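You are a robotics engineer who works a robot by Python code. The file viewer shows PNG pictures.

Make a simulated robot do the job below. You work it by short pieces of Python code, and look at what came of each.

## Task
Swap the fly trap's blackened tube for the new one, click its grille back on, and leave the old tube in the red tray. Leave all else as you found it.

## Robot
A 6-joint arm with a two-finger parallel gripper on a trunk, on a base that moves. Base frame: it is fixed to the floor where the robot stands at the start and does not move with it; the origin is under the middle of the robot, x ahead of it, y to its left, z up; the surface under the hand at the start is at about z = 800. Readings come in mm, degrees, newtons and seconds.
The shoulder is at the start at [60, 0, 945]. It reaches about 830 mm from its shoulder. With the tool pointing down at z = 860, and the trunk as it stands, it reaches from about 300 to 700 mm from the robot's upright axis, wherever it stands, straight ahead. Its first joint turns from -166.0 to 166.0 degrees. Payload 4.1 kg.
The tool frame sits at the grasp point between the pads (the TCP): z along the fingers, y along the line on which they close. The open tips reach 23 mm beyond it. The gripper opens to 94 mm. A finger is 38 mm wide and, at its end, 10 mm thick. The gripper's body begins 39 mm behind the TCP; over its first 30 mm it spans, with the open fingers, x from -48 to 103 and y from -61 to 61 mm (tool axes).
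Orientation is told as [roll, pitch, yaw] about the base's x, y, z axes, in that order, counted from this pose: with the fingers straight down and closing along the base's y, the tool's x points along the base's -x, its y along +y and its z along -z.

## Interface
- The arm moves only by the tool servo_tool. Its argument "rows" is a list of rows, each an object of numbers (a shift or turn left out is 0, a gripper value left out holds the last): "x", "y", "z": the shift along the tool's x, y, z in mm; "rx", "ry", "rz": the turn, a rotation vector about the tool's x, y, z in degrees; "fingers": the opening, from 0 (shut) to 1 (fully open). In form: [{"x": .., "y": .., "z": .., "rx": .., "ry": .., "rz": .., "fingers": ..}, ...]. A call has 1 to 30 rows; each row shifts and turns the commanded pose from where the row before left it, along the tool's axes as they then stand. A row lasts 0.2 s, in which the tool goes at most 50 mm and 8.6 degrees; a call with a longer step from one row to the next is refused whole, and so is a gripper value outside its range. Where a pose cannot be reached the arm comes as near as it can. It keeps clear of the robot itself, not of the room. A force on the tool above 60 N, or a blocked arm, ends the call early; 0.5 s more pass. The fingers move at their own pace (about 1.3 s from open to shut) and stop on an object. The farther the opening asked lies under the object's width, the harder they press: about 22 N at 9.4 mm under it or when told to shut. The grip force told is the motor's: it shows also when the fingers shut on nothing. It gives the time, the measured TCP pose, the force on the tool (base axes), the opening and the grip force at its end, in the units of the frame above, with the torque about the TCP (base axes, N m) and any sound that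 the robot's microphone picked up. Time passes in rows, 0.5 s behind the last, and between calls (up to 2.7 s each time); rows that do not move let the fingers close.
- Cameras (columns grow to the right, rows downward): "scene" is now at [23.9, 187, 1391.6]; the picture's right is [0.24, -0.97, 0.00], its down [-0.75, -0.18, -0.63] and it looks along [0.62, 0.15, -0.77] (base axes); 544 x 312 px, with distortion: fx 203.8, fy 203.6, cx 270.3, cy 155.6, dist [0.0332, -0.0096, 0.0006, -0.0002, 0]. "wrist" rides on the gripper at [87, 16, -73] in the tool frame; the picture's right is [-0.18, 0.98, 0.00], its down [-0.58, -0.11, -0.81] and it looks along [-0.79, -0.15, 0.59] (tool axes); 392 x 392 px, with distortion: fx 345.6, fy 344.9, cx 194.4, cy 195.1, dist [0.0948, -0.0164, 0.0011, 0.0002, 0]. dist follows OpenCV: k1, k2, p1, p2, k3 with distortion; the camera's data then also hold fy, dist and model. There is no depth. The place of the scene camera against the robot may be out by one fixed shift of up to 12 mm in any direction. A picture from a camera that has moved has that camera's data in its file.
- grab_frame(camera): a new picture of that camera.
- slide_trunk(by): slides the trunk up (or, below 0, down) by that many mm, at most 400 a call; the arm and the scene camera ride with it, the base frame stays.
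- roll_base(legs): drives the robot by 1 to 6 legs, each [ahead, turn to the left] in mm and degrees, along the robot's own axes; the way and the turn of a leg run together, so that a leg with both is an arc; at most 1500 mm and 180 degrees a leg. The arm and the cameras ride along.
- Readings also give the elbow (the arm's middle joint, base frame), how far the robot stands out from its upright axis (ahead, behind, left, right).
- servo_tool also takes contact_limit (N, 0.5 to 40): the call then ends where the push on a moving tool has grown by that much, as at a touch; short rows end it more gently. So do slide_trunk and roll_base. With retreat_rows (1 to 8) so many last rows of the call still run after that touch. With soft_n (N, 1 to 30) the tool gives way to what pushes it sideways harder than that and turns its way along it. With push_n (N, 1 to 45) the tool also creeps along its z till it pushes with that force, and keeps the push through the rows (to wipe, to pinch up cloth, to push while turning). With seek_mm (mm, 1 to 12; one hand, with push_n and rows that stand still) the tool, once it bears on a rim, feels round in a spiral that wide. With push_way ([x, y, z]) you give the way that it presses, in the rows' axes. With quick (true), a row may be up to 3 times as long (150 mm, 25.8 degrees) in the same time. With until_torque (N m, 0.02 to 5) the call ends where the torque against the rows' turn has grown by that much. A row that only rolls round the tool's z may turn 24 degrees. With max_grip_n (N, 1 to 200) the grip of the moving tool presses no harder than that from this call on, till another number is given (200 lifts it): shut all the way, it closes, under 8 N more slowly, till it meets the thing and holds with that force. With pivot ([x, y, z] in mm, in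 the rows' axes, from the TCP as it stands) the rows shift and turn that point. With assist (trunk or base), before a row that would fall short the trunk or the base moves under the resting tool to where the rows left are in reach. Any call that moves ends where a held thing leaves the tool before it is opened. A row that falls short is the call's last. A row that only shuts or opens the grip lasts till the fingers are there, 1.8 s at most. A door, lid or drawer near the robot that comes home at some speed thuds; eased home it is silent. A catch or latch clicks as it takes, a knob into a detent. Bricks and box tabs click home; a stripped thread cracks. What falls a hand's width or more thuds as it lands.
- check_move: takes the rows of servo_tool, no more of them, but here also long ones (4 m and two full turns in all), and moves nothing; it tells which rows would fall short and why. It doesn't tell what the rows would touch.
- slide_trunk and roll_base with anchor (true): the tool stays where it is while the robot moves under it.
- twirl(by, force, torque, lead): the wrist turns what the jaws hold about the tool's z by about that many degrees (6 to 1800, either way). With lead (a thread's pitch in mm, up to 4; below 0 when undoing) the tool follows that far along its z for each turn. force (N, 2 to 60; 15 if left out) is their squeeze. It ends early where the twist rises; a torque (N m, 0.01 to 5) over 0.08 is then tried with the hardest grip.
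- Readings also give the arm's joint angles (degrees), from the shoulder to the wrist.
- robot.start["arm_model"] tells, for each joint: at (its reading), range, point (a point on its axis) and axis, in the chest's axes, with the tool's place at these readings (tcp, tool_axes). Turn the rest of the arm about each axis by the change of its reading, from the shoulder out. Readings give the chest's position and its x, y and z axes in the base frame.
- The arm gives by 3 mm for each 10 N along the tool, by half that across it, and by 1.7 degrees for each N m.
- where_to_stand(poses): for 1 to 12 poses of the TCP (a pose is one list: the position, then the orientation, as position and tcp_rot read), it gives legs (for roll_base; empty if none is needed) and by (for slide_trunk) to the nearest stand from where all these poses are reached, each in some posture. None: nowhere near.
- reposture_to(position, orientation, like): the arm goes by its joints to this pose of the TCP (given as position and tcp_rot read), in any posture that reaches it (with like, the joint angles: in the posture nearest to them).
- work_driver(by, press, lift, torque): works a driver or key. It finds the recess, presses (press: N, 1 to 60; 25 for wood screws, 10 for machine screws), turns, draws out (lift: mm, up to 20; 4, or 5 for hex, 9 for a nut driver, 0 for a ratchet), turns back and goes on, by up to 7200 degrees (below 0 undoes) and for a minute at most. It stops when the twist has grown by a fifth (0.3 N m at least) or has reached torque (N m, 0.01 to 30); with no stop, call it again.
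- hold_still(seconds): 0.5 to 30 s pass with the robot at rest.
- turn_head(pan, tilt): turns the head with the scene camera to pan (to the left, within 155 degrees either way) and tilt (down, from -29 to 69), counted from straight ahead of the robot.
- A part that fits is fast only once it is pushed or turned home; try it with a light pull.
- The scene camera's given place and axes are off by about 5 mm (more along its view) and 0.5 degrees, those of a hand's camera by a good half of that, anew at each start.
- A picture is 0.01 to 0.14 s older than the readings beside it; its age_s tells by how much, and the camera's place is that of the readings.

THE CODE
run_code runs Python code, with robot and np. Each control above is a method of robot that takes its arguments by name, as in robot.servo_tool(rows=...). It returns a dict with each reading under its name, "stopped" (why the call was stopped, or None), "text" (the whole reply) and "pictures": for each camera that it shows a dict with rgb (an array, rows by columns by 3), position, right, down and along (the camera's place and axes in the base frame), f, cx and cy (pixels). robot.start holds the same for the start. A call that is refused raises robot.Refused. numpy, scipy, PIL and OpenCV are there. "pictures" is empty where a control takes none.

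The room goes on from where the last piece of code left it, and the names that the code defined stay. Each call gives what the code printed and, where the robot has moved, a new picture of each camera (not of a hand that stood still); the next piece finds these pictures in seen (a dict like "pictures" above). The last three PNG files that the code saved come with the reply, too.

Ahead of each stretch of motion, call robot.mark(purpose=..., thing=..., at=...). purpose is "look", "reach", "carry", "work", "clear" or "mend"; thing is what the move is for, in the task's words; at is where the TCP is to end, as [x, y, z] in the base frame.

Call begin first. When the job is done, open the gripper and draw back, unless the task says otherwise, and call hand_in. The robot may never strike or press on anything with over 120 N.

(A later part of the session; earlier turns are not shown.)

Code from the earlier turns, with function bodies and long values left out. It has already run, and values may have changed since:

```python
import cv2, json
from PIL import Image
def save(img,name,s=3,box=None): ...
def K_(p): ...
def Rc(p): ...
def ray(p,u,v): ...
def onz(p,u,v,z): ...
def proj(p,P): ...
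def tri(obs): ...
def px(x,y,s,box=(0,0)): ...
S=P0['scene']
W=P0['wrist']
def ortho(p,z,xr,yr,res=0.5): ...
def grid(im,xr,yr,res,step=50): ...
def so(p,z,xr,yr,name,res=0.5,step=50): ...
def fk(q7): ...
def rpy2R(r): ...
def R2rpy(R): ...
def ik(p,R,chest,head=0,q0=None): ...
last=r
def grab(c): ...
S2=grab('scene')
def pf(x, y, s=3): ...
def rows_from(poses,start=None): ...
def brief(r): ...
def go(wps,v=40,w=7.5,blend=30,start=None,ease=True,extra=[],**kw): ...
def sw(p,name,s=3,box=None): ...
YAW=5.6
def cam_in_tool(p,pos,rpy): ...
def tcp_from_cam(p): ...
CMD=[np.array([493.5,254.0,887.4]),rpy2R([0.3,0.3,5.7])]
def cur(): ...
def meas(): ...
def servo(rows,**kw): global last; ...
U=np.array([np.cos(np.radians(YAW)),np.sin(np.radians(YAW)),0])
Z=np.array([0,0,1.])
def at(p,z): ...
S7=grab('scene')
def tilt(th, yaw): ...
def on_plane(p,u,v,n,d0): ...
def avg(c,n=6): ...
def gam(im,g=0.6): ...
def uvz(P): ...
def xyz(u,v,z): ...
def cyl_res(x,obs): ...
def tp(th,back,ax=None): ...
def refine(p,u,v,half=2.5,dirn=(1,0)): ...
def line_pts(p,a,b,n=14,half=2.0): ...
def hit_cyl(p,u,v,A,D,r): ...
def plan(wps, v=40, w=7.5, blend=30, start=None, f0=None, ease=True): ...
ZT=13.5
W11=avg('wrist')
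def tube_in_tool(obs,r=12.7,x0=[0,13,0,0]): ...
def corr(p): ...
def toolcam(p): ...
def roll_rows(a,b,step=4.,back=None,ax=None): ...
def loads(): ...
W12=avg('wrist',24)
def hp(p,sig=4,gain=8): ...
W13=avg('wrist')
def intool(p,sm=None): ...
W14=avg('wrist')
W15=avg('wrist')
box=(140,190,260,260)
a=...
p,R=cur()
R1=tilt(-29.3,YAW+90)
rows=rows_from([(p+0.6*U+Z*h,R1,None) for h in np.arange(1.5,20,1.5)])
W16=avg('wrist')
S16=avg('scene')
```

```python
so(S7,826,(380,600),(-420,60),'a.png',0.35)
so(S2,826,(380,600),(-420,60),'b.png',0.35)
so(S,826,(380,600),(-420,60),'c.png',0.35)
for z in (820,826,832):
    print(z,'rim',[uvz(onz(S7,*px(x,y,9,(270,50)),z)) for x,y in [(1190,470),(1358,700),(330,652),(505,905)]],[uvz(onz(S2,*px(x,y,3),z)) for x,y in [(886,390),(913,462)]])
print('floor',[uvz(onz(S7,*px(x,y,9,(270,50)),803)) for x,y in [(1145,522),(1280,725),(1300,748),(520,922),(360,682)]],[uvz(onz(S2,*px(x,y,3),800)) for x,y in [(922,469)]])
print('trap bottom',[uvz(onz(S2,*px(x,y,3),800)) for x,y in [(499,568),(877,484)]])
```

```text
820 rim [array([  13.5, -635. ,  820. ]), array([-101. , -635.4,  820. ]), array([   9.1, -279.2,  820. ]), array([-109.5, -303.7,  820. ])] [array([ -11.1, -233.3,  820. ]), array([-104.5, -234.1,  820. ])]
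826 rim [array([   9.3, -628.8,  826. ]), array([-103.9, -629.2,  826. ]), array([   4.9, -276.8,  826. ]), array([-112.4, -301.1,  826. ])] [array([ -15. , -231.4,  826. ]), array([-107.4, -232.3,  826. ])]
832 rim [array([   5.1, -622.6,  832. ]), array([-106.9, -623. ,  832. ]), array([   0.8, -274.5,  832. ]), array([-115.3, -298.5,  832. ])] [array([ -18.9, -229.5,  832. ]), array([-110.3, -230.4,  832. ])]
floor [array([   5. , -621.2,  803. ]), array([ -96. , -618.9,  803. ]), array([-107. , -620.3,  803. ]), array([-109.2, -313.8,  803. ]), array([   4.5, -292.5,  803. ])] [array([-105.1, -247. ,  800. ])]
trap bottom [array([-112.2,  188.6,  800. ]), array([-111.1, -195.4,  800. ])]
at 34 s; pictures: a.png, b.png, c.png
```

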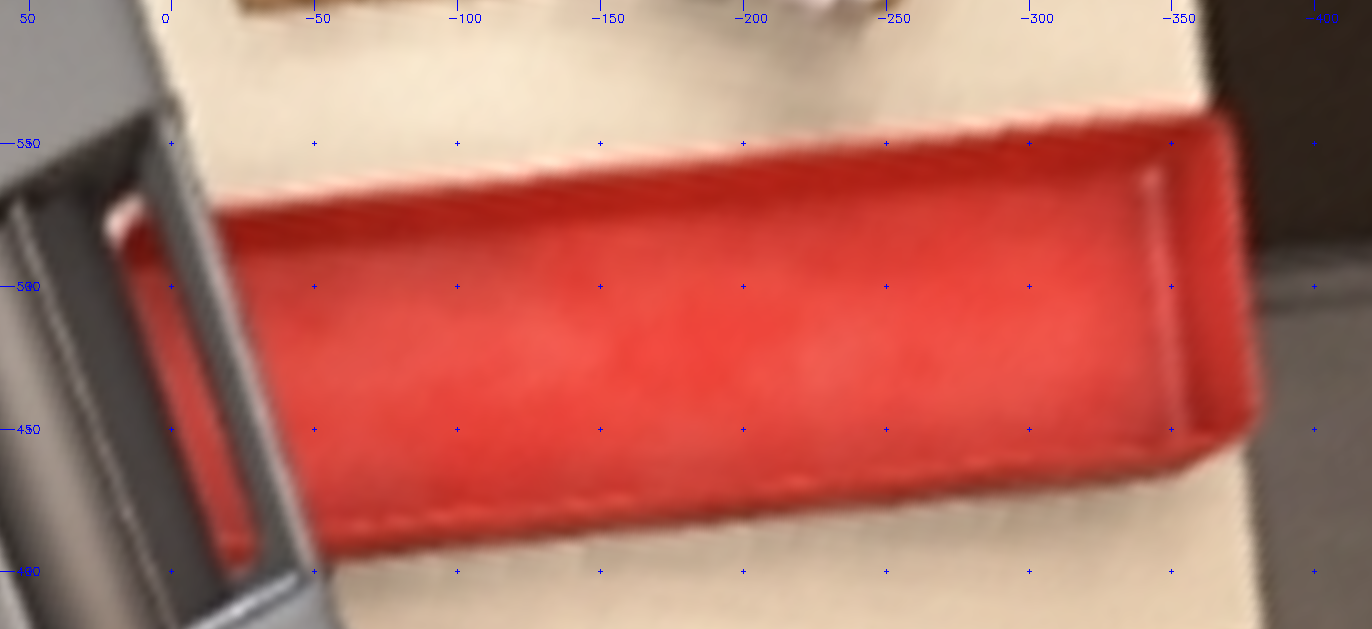

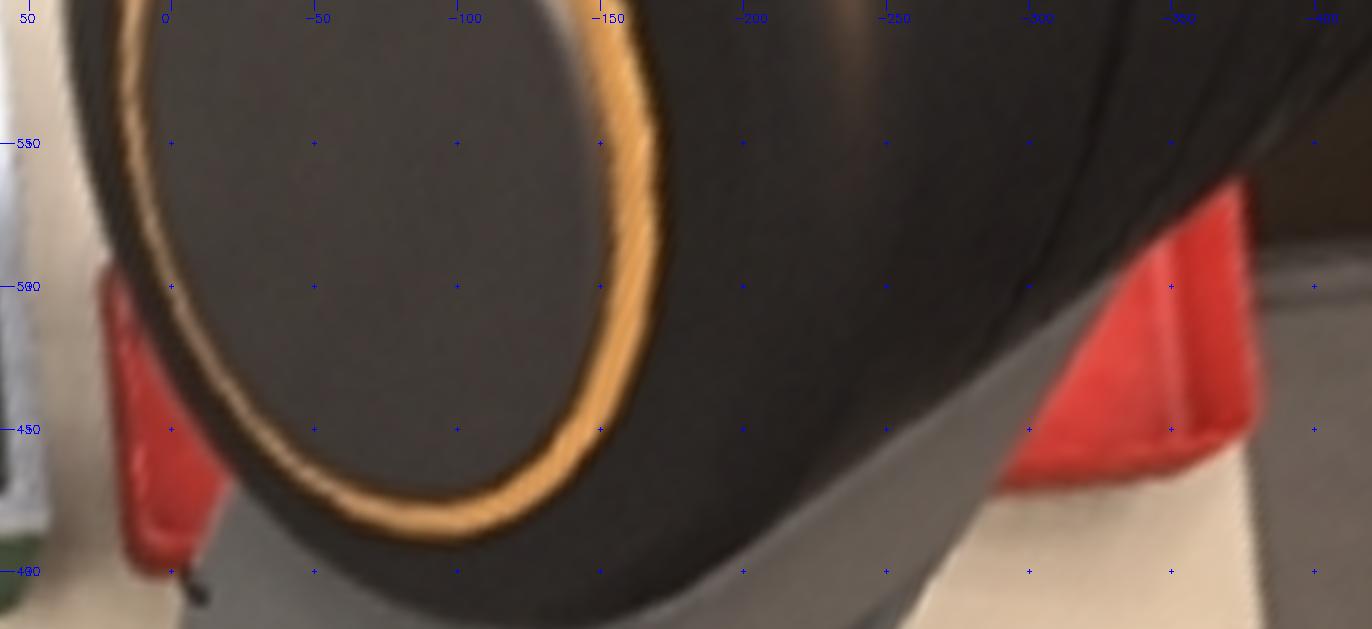

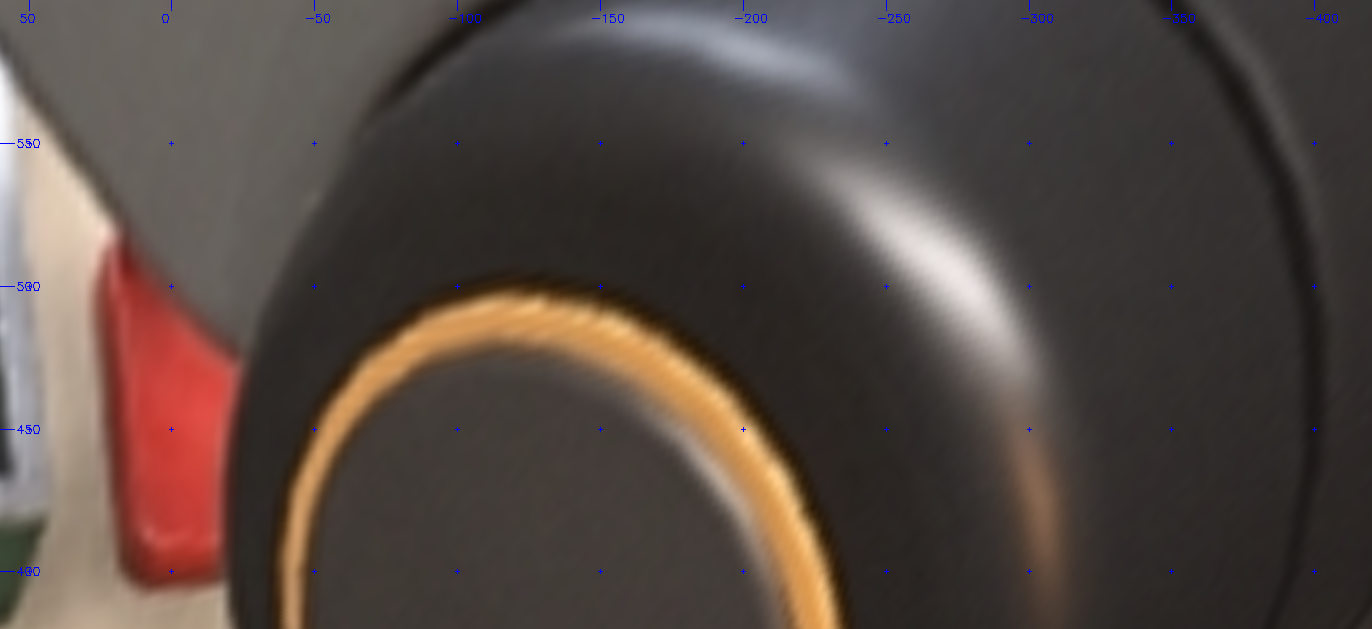

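```python
TR=xyz(-49,-426,0)
Rup=tilt(0,YAW+90)
wps=[(xyz(-10,-2,912),tilt(-18,YAW+90),None),(xyz(-25,-200,915),Rup,None),(at(TR,912),Rup,None),(at(TR,842),Rup,None)]
rows=rows_from(plan(wps,v=38,w=6,blend=28));print(len(rows),robot.check_move(rows=rows)['text'])
robot.mark(purpose="carry",thing="old tube",at=at(TR,828).tolist())
servo(rows);loads()
W17=avg('wrist'); sw(W17,'a.png'); S17=avg('scene');save(S17['rgb'],'b.png',5,(140,50,440,210))
```

```text
16 every row is in reach
t 37.9 pos [483.6, -178.3, 842.7] rot [-0.1, 0.2, 95.5] F [-0.1, 0.4, -1.1] T [0.0, 0.05, 0.03] open 24.6 grip 21.2 stopped None
    joint angles: [29.7, 12.4, 0.0, 125.0, -0.2, 42.5, -125.1]
    joints allow a turn about the tool's z of: [290.0, -40.0]
    chest position: [112.3, -0.3, 945.7]
    cmd [ 484.8 -174.7  842. ] [ 0.   0.  95.6]  meas-cmd [-1.2 -3.6  0.7]
    F uvz [-0.1, 0.4, -1.1] T about axis uvz [-0.001, 0.049, 0.03]
at 38 s; pictures: scene, wrist, a.png, b.png
```

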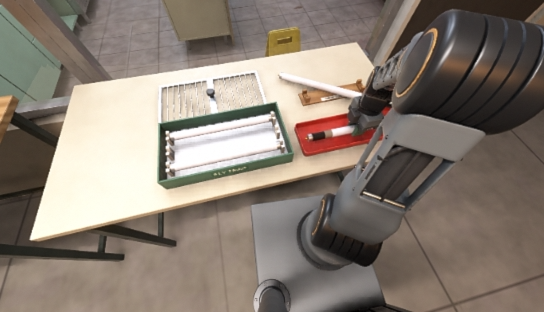

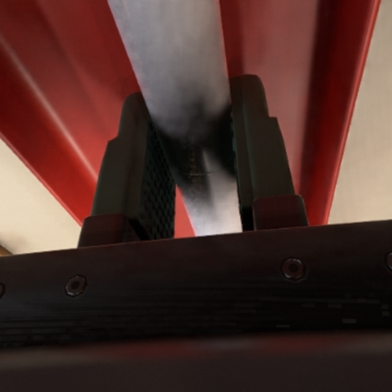

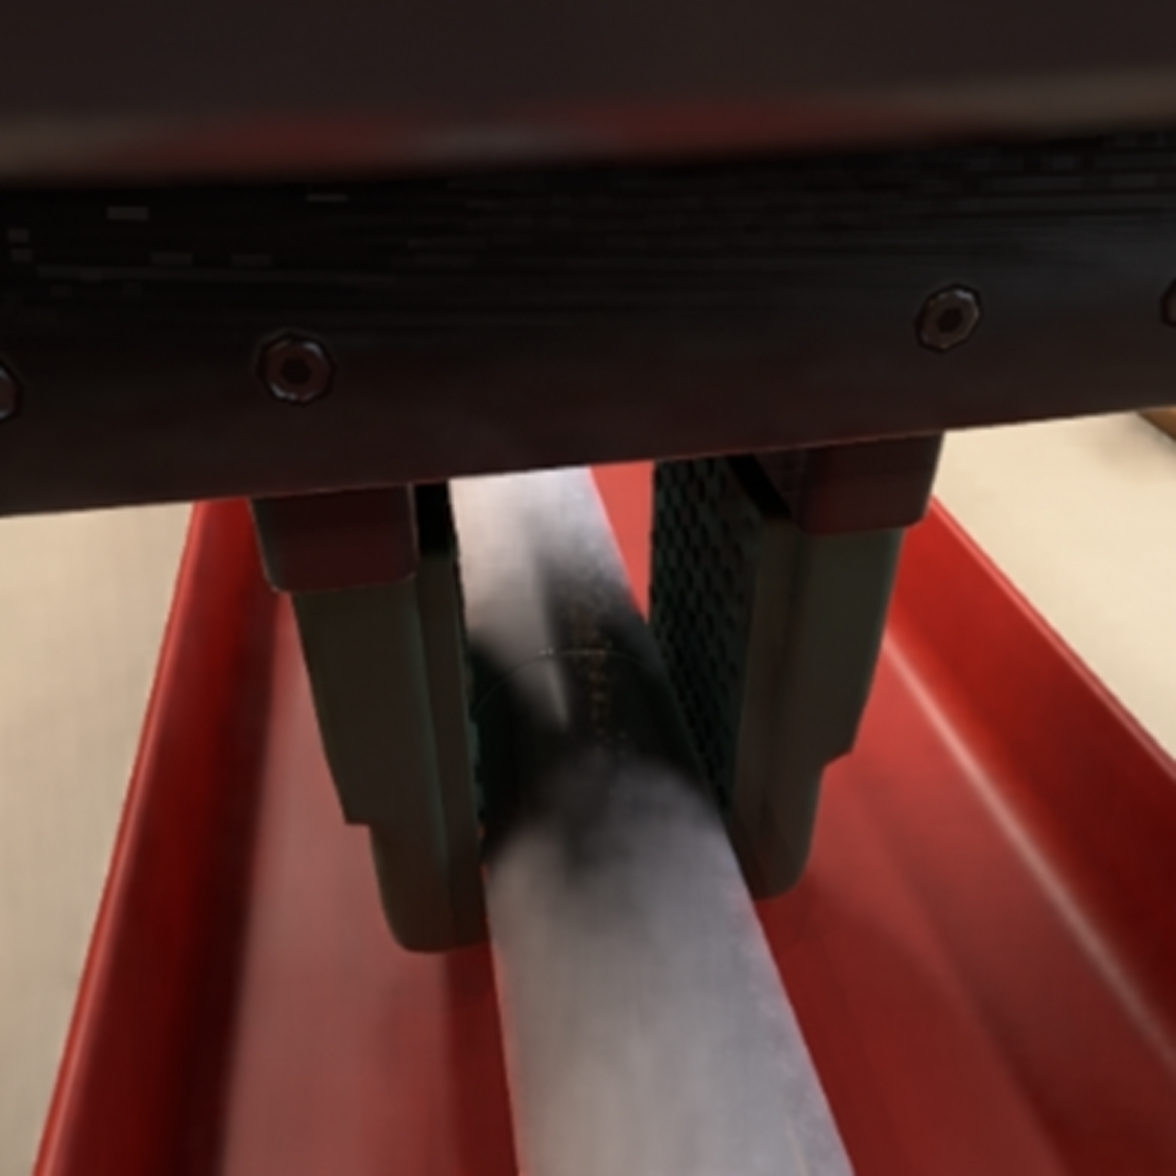

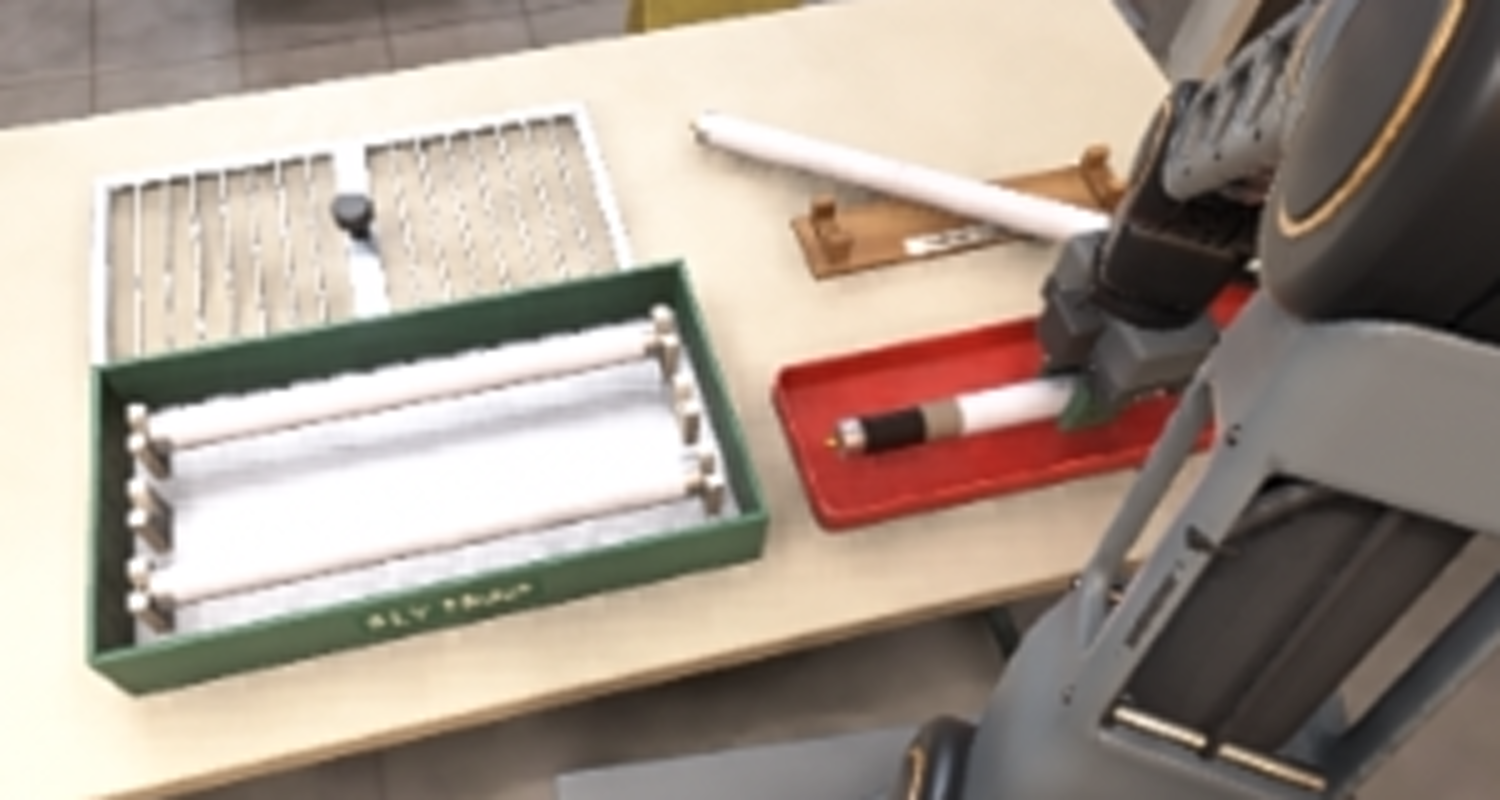

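```python
r=go([(at(TR,822),Rup,None)],v=2.5,ease=False,contact_limit=3);loads()
if r['stopped']: CMD[0]=at(TR,last['position'][2]);CMD[1]=Rup
for zl,zr in ((813,823),(813,829)):
    a=onz(S17,*px(703,127,5,(140,50)),zl);b=onz(S7,*px(845,420,9,(270,50)),zr)
    d=a-b;print(a,b,(a+b)/2,np.linalg.norm(d),np.degrees(np.arctan2(d[1],d[0])))
print('W0 pin',onz(corr(W),*px(290,732,3),813))
so(S17,816,(560,840),(-320,80),'a.png',0.3)
```

```text
t 40.0 pos [483.0, -176.1, 829.8] rot [-0.1, 0.6, 95.3] F [-0.1, -0.3, 0.6] T [-0.1, -0.02, -0.06] open 24.6 grip 21.1 stopped stopped in row 8: the force on the tool changed by as much as was asked; the commanded pose now lies on the row's line, as far along as the tool got
    joint angles: [29.5, 14.0, 0.0, 125.7, -0.6, 39.9, -124.4]
    joints allow a turn about the tool's z of: [290.0, -40.0]
    chest position: [112.3, -0.4, 945.7]
    stopped in row 8: the force on the tool changed by as much as was asked; the commanded pose now lies on the row's line, as far along as the tool got
    cmd [ 483.  -176.1  829.8] [-0.1  0.6 95.3]  meas-cmd [0. 0. 0.]
    F uvz [-0.1, -0.3, 0.6] T about axis uvz [-0.097, -0.012, -0.06]
[773.2  25.9 813. ] [ 610. -251.  823.] [ 691.6 -112.6  818. ] 321.5427076230408 59.48056088497219
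[773.2  25.9 813. ] [ 604.7 -246.6  829. ] [ 688.9 -110.3  821. ] 320.72770022427403 58.2653530032391
W0 pin [785.4  32.9 813. ]
at 40 s; pictures: scene, wrist, a.png
```

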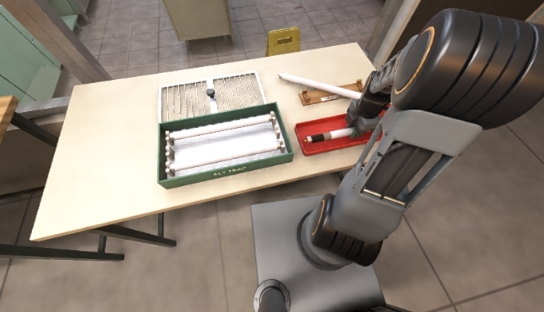

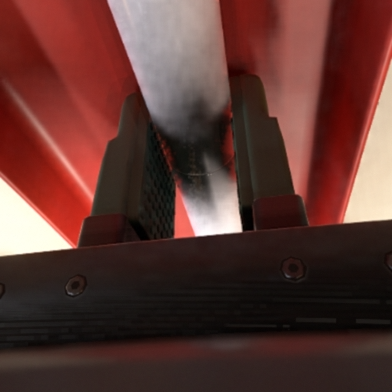

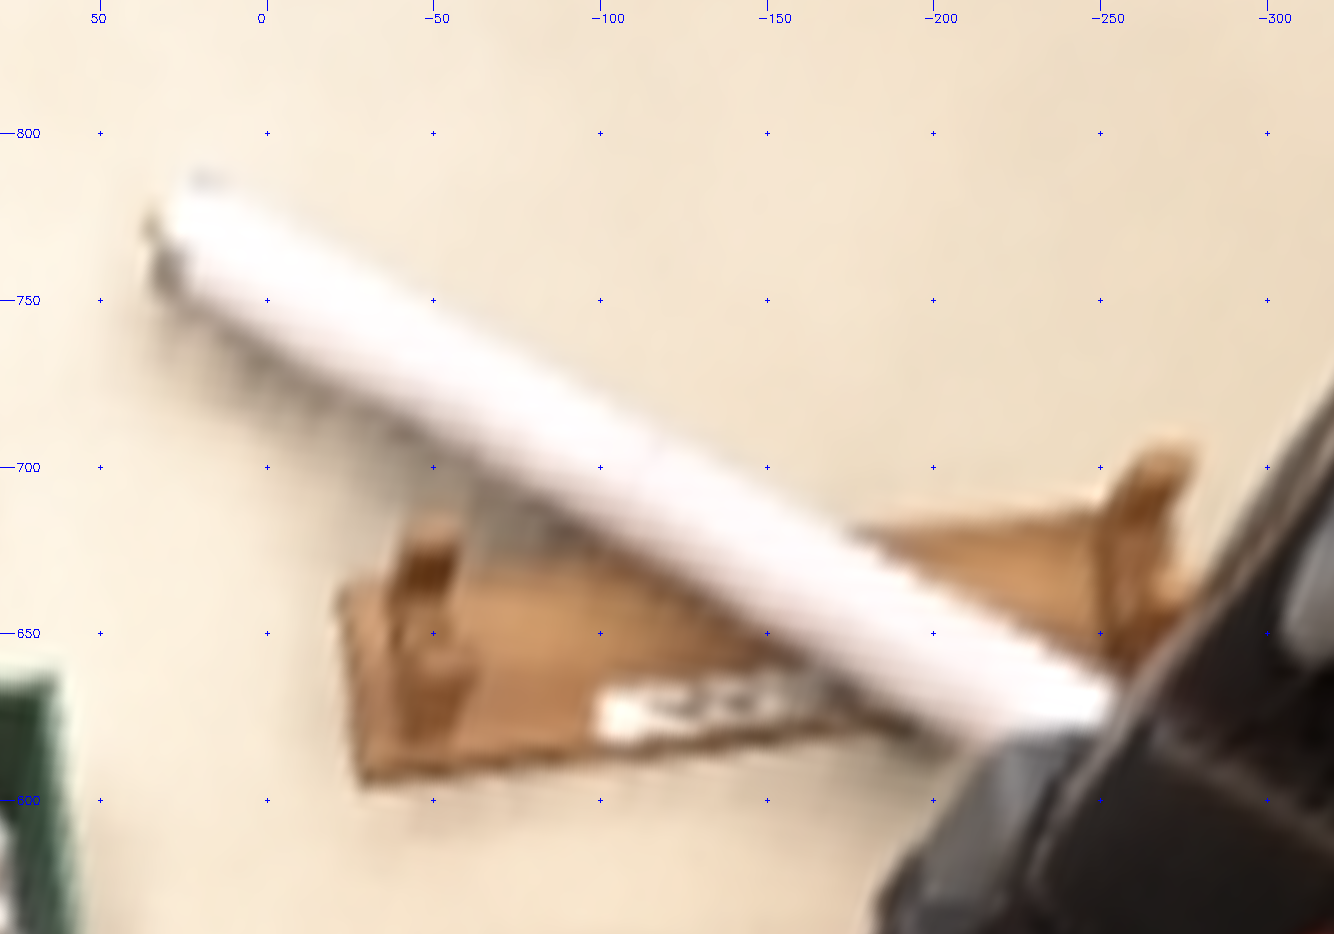

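```python
robot.mark(purpose="clear",thing="old tube",at=at(TR,885).tolist())
servo([dict(z=0.8),dict(fingers=42/94)])
NT=np.array([696.,-110,0]);NY=59.4
robot.mark(purpose="reach",thing="new tube",at=at(NT,890).tolist())
go([(at(TR,895),Rup,None),(at(NT,892),[0,0,NY],None)],v=38,w=7,blend=35)
W18=avg('wrist'); sw(W18,'a.png'); S18=avg('scene');save(S18['rgb'],'b.png',5,(140,50,440,210))
```

```text
t 40.8 pos [481.1, -177.1, 828.8] rot [-0.3, 0.1, 95.4] F [-0.2, 1.0, 0.3] T [0.02, -0.02, 0.01] open 41.9 grip 0.0 stopped None
    joint angles: [29.8, 14.1, 0.0, 125.8, 0.0, 39.8, -125.2]
    joints allow a turn about the tool's z of: [290.0, -40.0]
    chest position: [112.4, -0.4, 945.7]
    cmd [ 484.8 -174.7  829. ] [ 0.   0.  95.6]  meas-cmd [-3.7 -2.4 -0.2]
t 43.0 pos [692.7, -111.3, 891.3] rot [-0.3, 0.2, 59.2] F [-0.2, -1.0, 0.6] T [0.02, 0.03, 0.0] open 41.9 grip 0.1 stopped None
    joint angles: [12.0, 35.6, 0.0, 79.5, -0.4, 64.6, -71.0]
    joints allow a turn about the tool's z of: [240.0, -100.0]
    chest position: [112.4, -0.4, 945.7]
    cmd [ 696. -110.  892.] [ 0.   0.  59.4]  meas-cmd [-3.3 -1.3 -0.7]
at 43 s; pictures: scene, wrist, a.png, b.png
```

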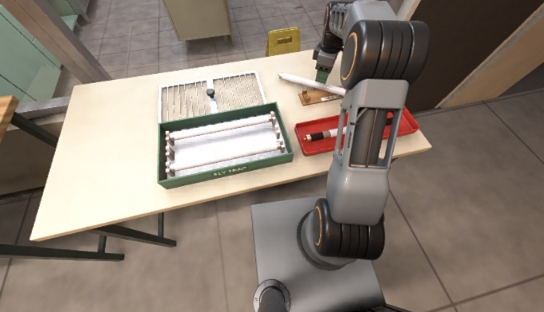

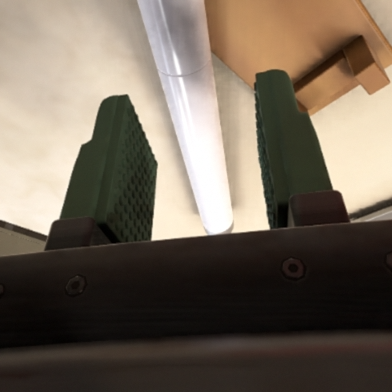

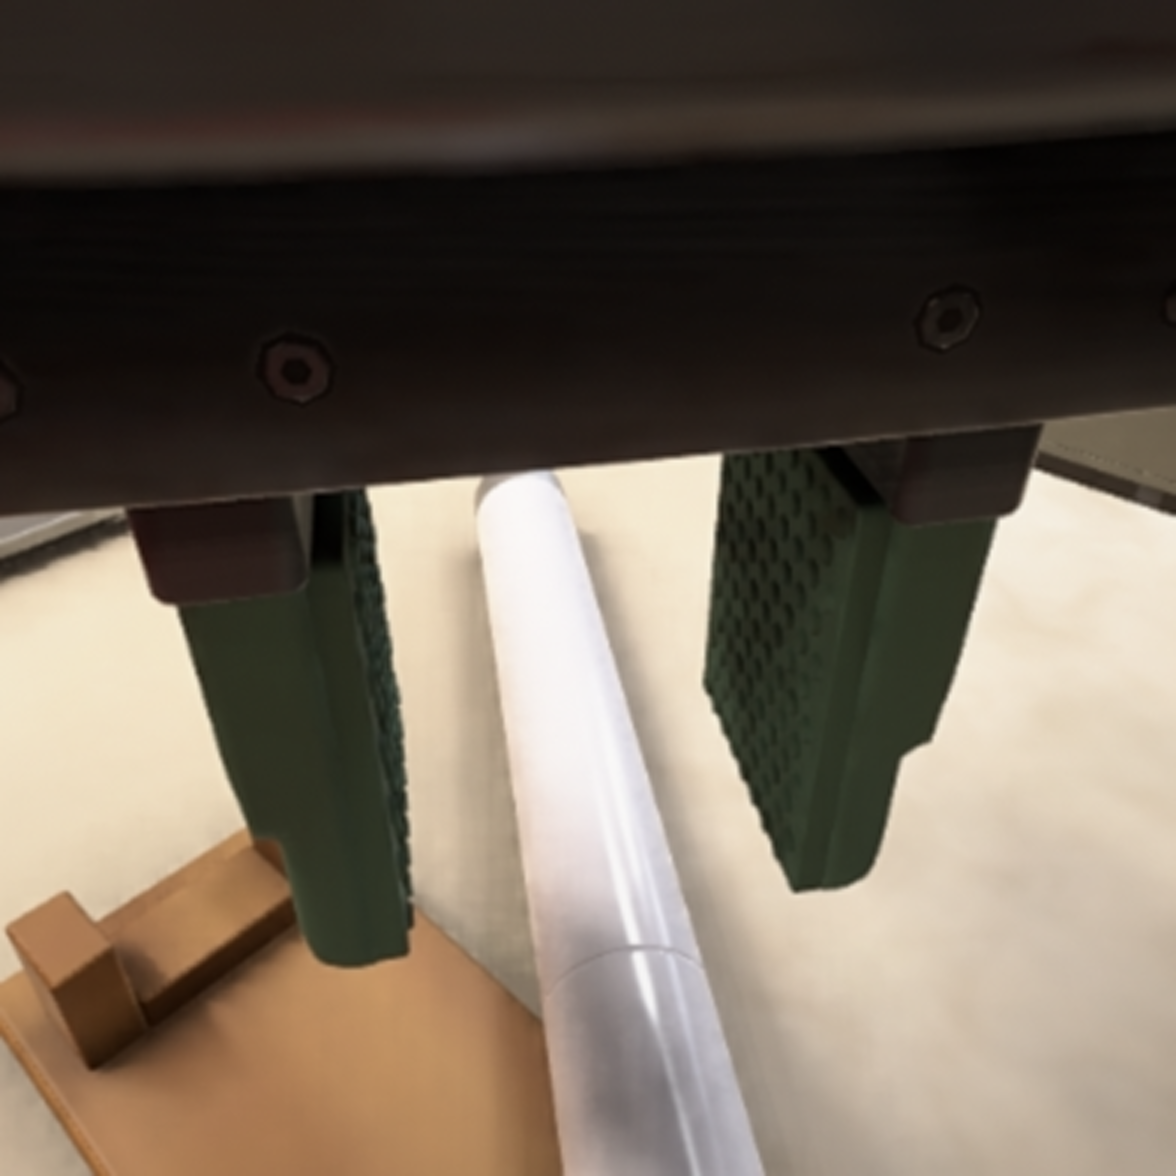

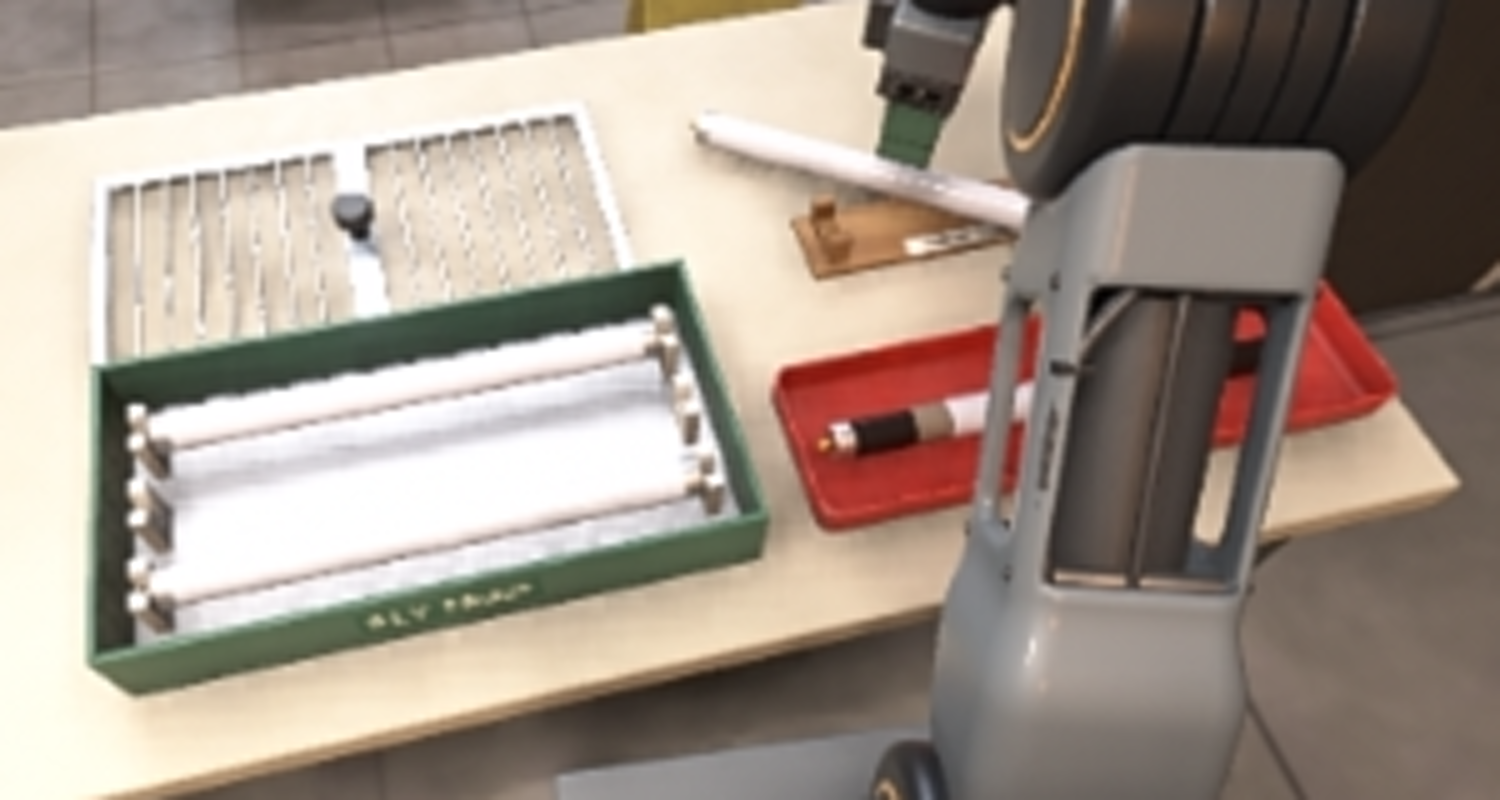

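```python
T18=toolcam(W18)
ob=line_pts(T18,(563,1168),(479,530),24,2)+line_pts(T18,(763,1168),(573,525),24,2)
s=tube_in_tool(ob,x0=[0,72,0,0]);print(np.round(s.x,4).tolist(),s.fun)
A=np.array([0,s.x[0],s.x[1]]);D=np.array([1,s.x[2],s.x[3]]);D/=np.linalg.norm(D)
sm=hit_cyl(T18,*pf(640,946),A,D,12.7);cp=hit_cyl(T18,*pf(524,474),A,D,12.7);print('seam',sm,'cap start',cp,(sm-cp)@D)
pc,rc=tcp_from_cam(W18);R=rpy2R(rc);print(pc,rc)
cen=A+D*((sm-A)@D);print('centre tool',cen,'base',pc+R@cen,'dir',np.round(R@D,4).tolist(),'far end',pc+R@(cen-160*D))
im=cv2.resize(np.ascontiguousarray(W18['rgb'][::-1,::-1]),None,fx=3,fy=3,interpolation=cv2.INTER_CUBIC)
for _,u,v in ob: cv2.circle(im,(int(round((391-u+.5)*3-.5)),int(round((391-v+.5)*3-.5))),2,(255,0,0),-1)
Image.fromarray(im).save('a.png')
W18c=corr(W18);print('board edge',[R.T@(onz(W18c,*pf(*e),806)-pc) for e in [(415,910),(541,1018)]])
```

```text
[-7.2559, 69.1893, 0.0265, -0.0458] [-0.1  0.   0.1  0.  -0.1 -0.  -0.2  0.1 -0.   0.   0.   0.   0.  -0.1
  0.1 -0.   0.   0.  -0.1 -0.   0.1 -0.  -0.2  0.2 -0.  -0.1  0.1 -0.
  0.  -0.   0.   0.  -0.   0.1 -0.1 -0.   0.1  0.   0.  -0.1 -0.   0.1
  0.1 -0.2  0.1  0.  -0.1 -0. ]
seam [-0.4 -9.2 56.6] cap start [-150.8  -12.2   63.4] 150.660813958335
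[ 694.1 -111.9  893.6] [-0.4  0.1 59.3]
centre tool [ 0.2 -7.3 69.2] base [ 700.6 -116.2  824.5] dir [-0.533, -0.8448, 0.0479] far end [785.9  19.  816.8]
board edge [array([-36.3,  24.4,  87.4]), array([-10.9,   4.6,  87.6])]
at 43 s; pictures: a.png
```

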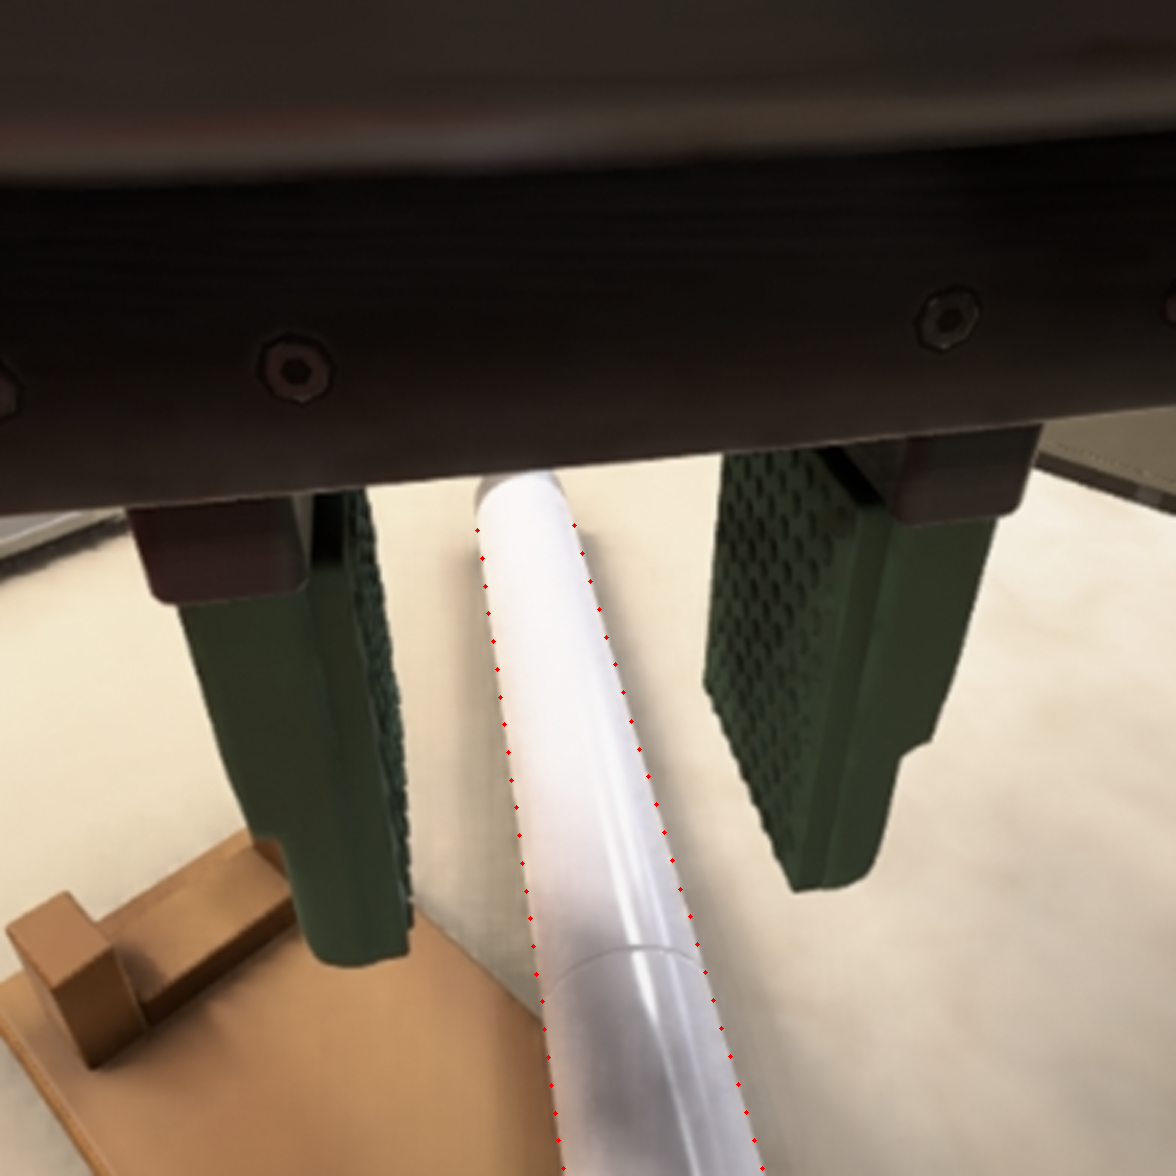

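```python
def rel_target(cen,D,back):
    x=D/np.linalg.norm(D);y=np.cross([0,0,1.],x);y/=np.linalg.norm(y);z=np.cross(x,y);Rr=np.stack([x,y,z],1)
    p,R=cur();return p+R@(cen-back*z),R@Rr
Pn,Rn=rel_target(cen+[0,0,1.5],D,40)
robot.mark(purpose="reach",thing="new tube",at=rel_target(cen+[0,0,1.5],D,14)[0].tolist())
go([(Pn,Rn,None)],v=16)
W19=avg('wrist'); sw(W19,'a.png')
```

```text
t 44.0 pos [700.2, -114.6, 861.6] rot [-0.3, 2.7, 57.8] F [0.1, -1.3, 0.4] T [0.01, 0.01, 0.0] open 41.9 grip 0.0 stopped None
    joint angles: [11.4, 39.7, 0.0, 78.1, -3.0, 62.9, -67.9]
    joints allow a turn about the tool's z of: [240.0, -100.0]
    chest position: [112.5, -0.2, 945.7]
    cmd [ 703.1 -112.3  861.3] [ 0.   2.6 57.9]  meas-cmd [-2.9 -2.3  0.3]
at 44 s; pictures: scene, wrist, a.png
```

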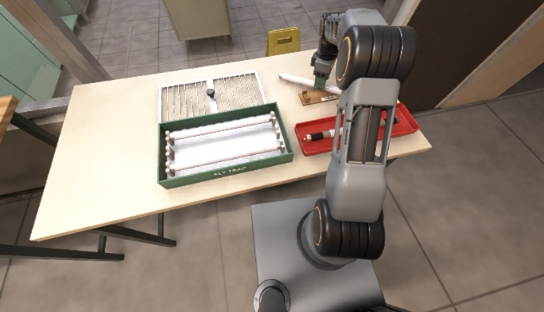

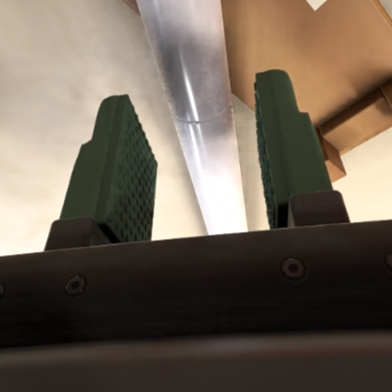

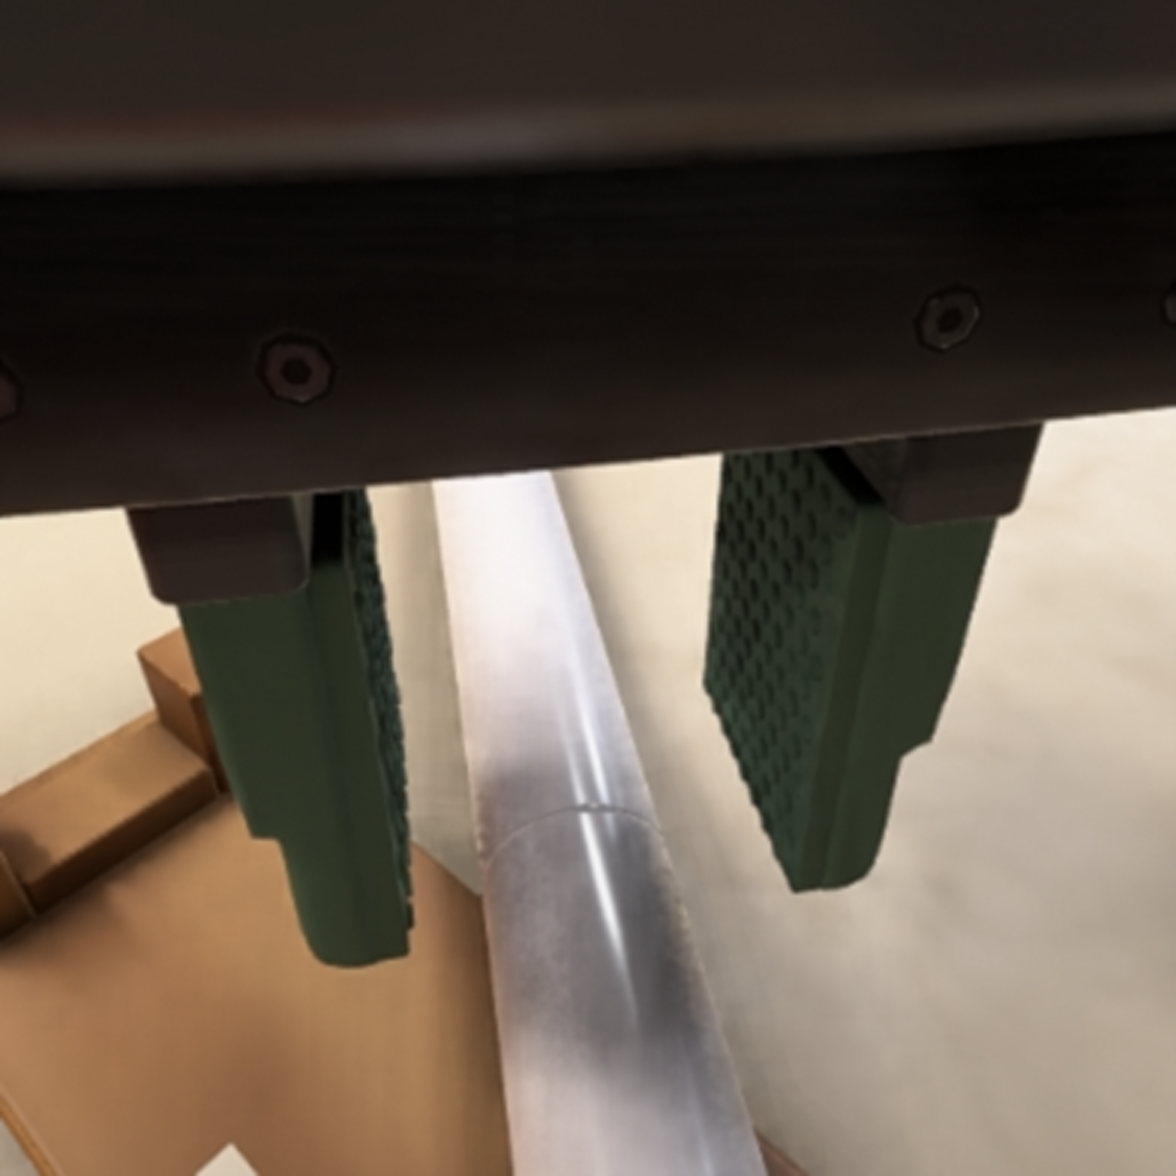

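```python
T19=toolcam(W19)
ob19=line_pts(T19,(514,1168),(434,495),24,2)+line_pts(T19,(765,1168),(553,485),24,2)
s=tube_in_tool(ob19,x0=[0,40,0,0]);print(np.round(s.x,4).tolist(),s.fun)
A=np.array([0,s.x[0],s.x[1]]);D=np.array([1,s.x[2],s.x[3]]);D/=np.linalg.norm(D)
sm=hit_cyl(T19,*pf(598,805),A,D,12.7);cen=A+D*((sm-A)@D)
pc,rc=tcp_from_cam(W19);R=rpy2R(rc);print(pc,rc)
print('centre tool',cen,'base',pc+R@cen,'dir',np.round(R@D,4).tolist())
```

```text
[0.0401, 39.6884, 0.0024, 0.0052] [-0.  -0.   0.   0.  -0.1 -0.1  0.1  0.   0.1  0.  -0.9  0.  -0.7 -0.
  0.   0.1  0.1 -0.   0.1 -0.2  0.1  0.1 -0.  -0.1  0.2  0.2  0.2 -0.3
  0.3 -0.3 -0.3 -0.2 -0.3 -0.1 -0.2  0.   0.1  0.2  0.1  0.1 -0.   0.
  0.   0.  -0.1 -0.1  0.   0. ]
[ 701.  -115.1  861.2] [-0.3  2.6 57.8]
centre tool [-2.   0.  39.7] base [ 701.2 -115.   821.4] dir [-0.535, -0.8439, 0.0402]
at 44 s; pictures: none, as the robot has not moved
```

```python
Pn,Rn=rel_target(np.array([-1.7,0,39.7]),np.array([1,0.001,0.003]),14)
robot.mark(purpose="reach",thing="new tube",at=Pn.tolist())
go([(Pn,Rn,None)],v=11);loads()
assert abs(np.array(last['wrist_force'])).max()<3
servo([dict(fingers=0),{},{}]);loads()
W20=avg('wrist'); sw(W20,'a.png')
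```

```text
t 45.2 pos [701.6, -115.3, 835.1] rot [-0.3, 2.7, 57.8] F [0.2, 0.2, 0.3] T [-0.04, 0.02, 0.0] open 41.9 grip 0.1 stopped None
    joint angles: [11.4, 41.9, 0.0, 79.1, -3.1, 59.7, -67.7]
    joints allow a turn about the tool's z of: [240.0, -100.0]
    chest position: [112.4, -0.3, 945.7]
    cmd [ 703.4 -111.9  835.5] [-0.   2.5 57.8]  meas-cmd [-1.8 -3.4 -0.4]
    F uvz [0.2, 0.2, 0.3] T about axis uvz [-0.04, 0.027, -0.0]
t 46.6 pos [701.6, -115.2, 835.0] rot [-0.3, 2.3, 57.8] F [0.1, 0.4, 1.1] T [-0.05, 0.01, -0.04] open 25.0 grip 22.3 stopped None
    mean force: [0.02, 0.08, -0.04]
    joint angles: [11.5, 41.9, 0.0, 79.1, -2.6, 59.7, -68.0]
    joints allow a turn about the tool's z of: [240.0, -100.0]
    chest position: [112.4, -0.3, 945.7]
    cmd [ 703.4 -111.9  835.5] [-0.   2.5 57.8]  meas-cmd [-1.8 -3.3 -0.5]
    F uvz [0.0, 0.1, -0.0] T about axis uvz [-0.05, 0.015, -0.04]
at 47 s; pictures: scene, wrist, a.png
```

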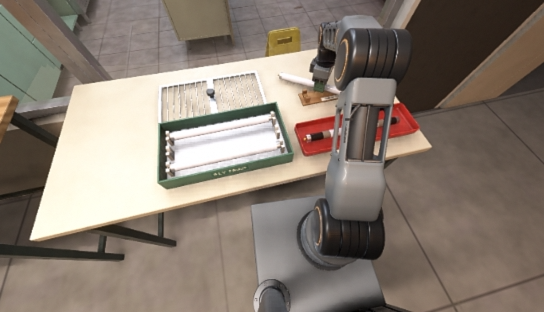

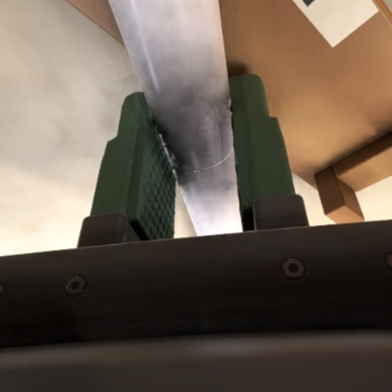

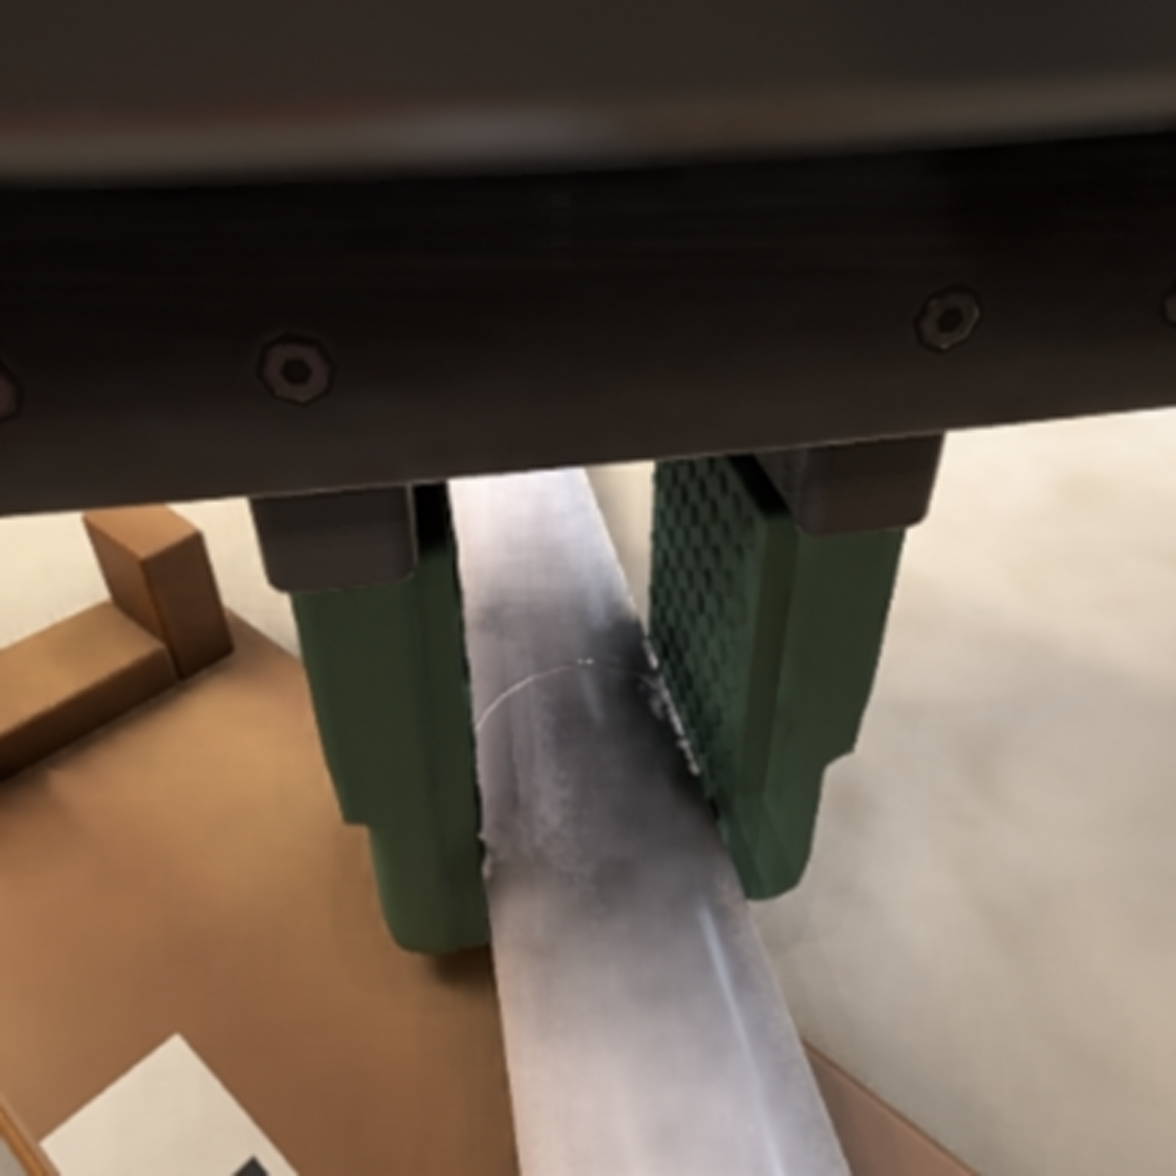

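```python
p,R=cur()
H=xyz(-3,0,884)
wps=[(at(p,918),R,None),(at(H,920),Rup,None),(H,Rup,None)]
rows=rows_from(plan(wps,v=36,w=6,blend=30));print(len(rows),robot.check_move(rows=rows)['text'])
robot.mark(purpose="carry",thing="new tube",at=at(H,854).tolist())
servo(rows+[{}]);loads()
W21=avg('wrist'); sw(W21,'a.png'); S21=avg('scene');save(S21['rgb'],'b.png',7,(130,70,330,220))
```

```text
16 every row is in reach
t 50.2 pos [486.6, 253.9, 882.6] rot [-0.1, 0.4, 95.3] F [-0.3, 0.8, -0.6] T [0.0, -0.02, -0.03] open 25.0 grip 22.0 stopped None
    joint angles: [-39.0, 15.2, 0.0, 112.8, -0.5, 52.1, -56.0]
    joints allow a turn about the tool's z of: [220.0, -110.0]
    chest position: [112.4, -0.2, 945.7]
    cmd [489.  253.7 884. ] [ 0.   0.  95.6]  meas-cmd [-2.4  0.2 -1.4]
    F uvz [-0.2, 0.8, -0.6] T about axis uvz [-0.013, -0.023, -0.03]
at 50 s; pictures: scene, wrist, a.png, b.png
```

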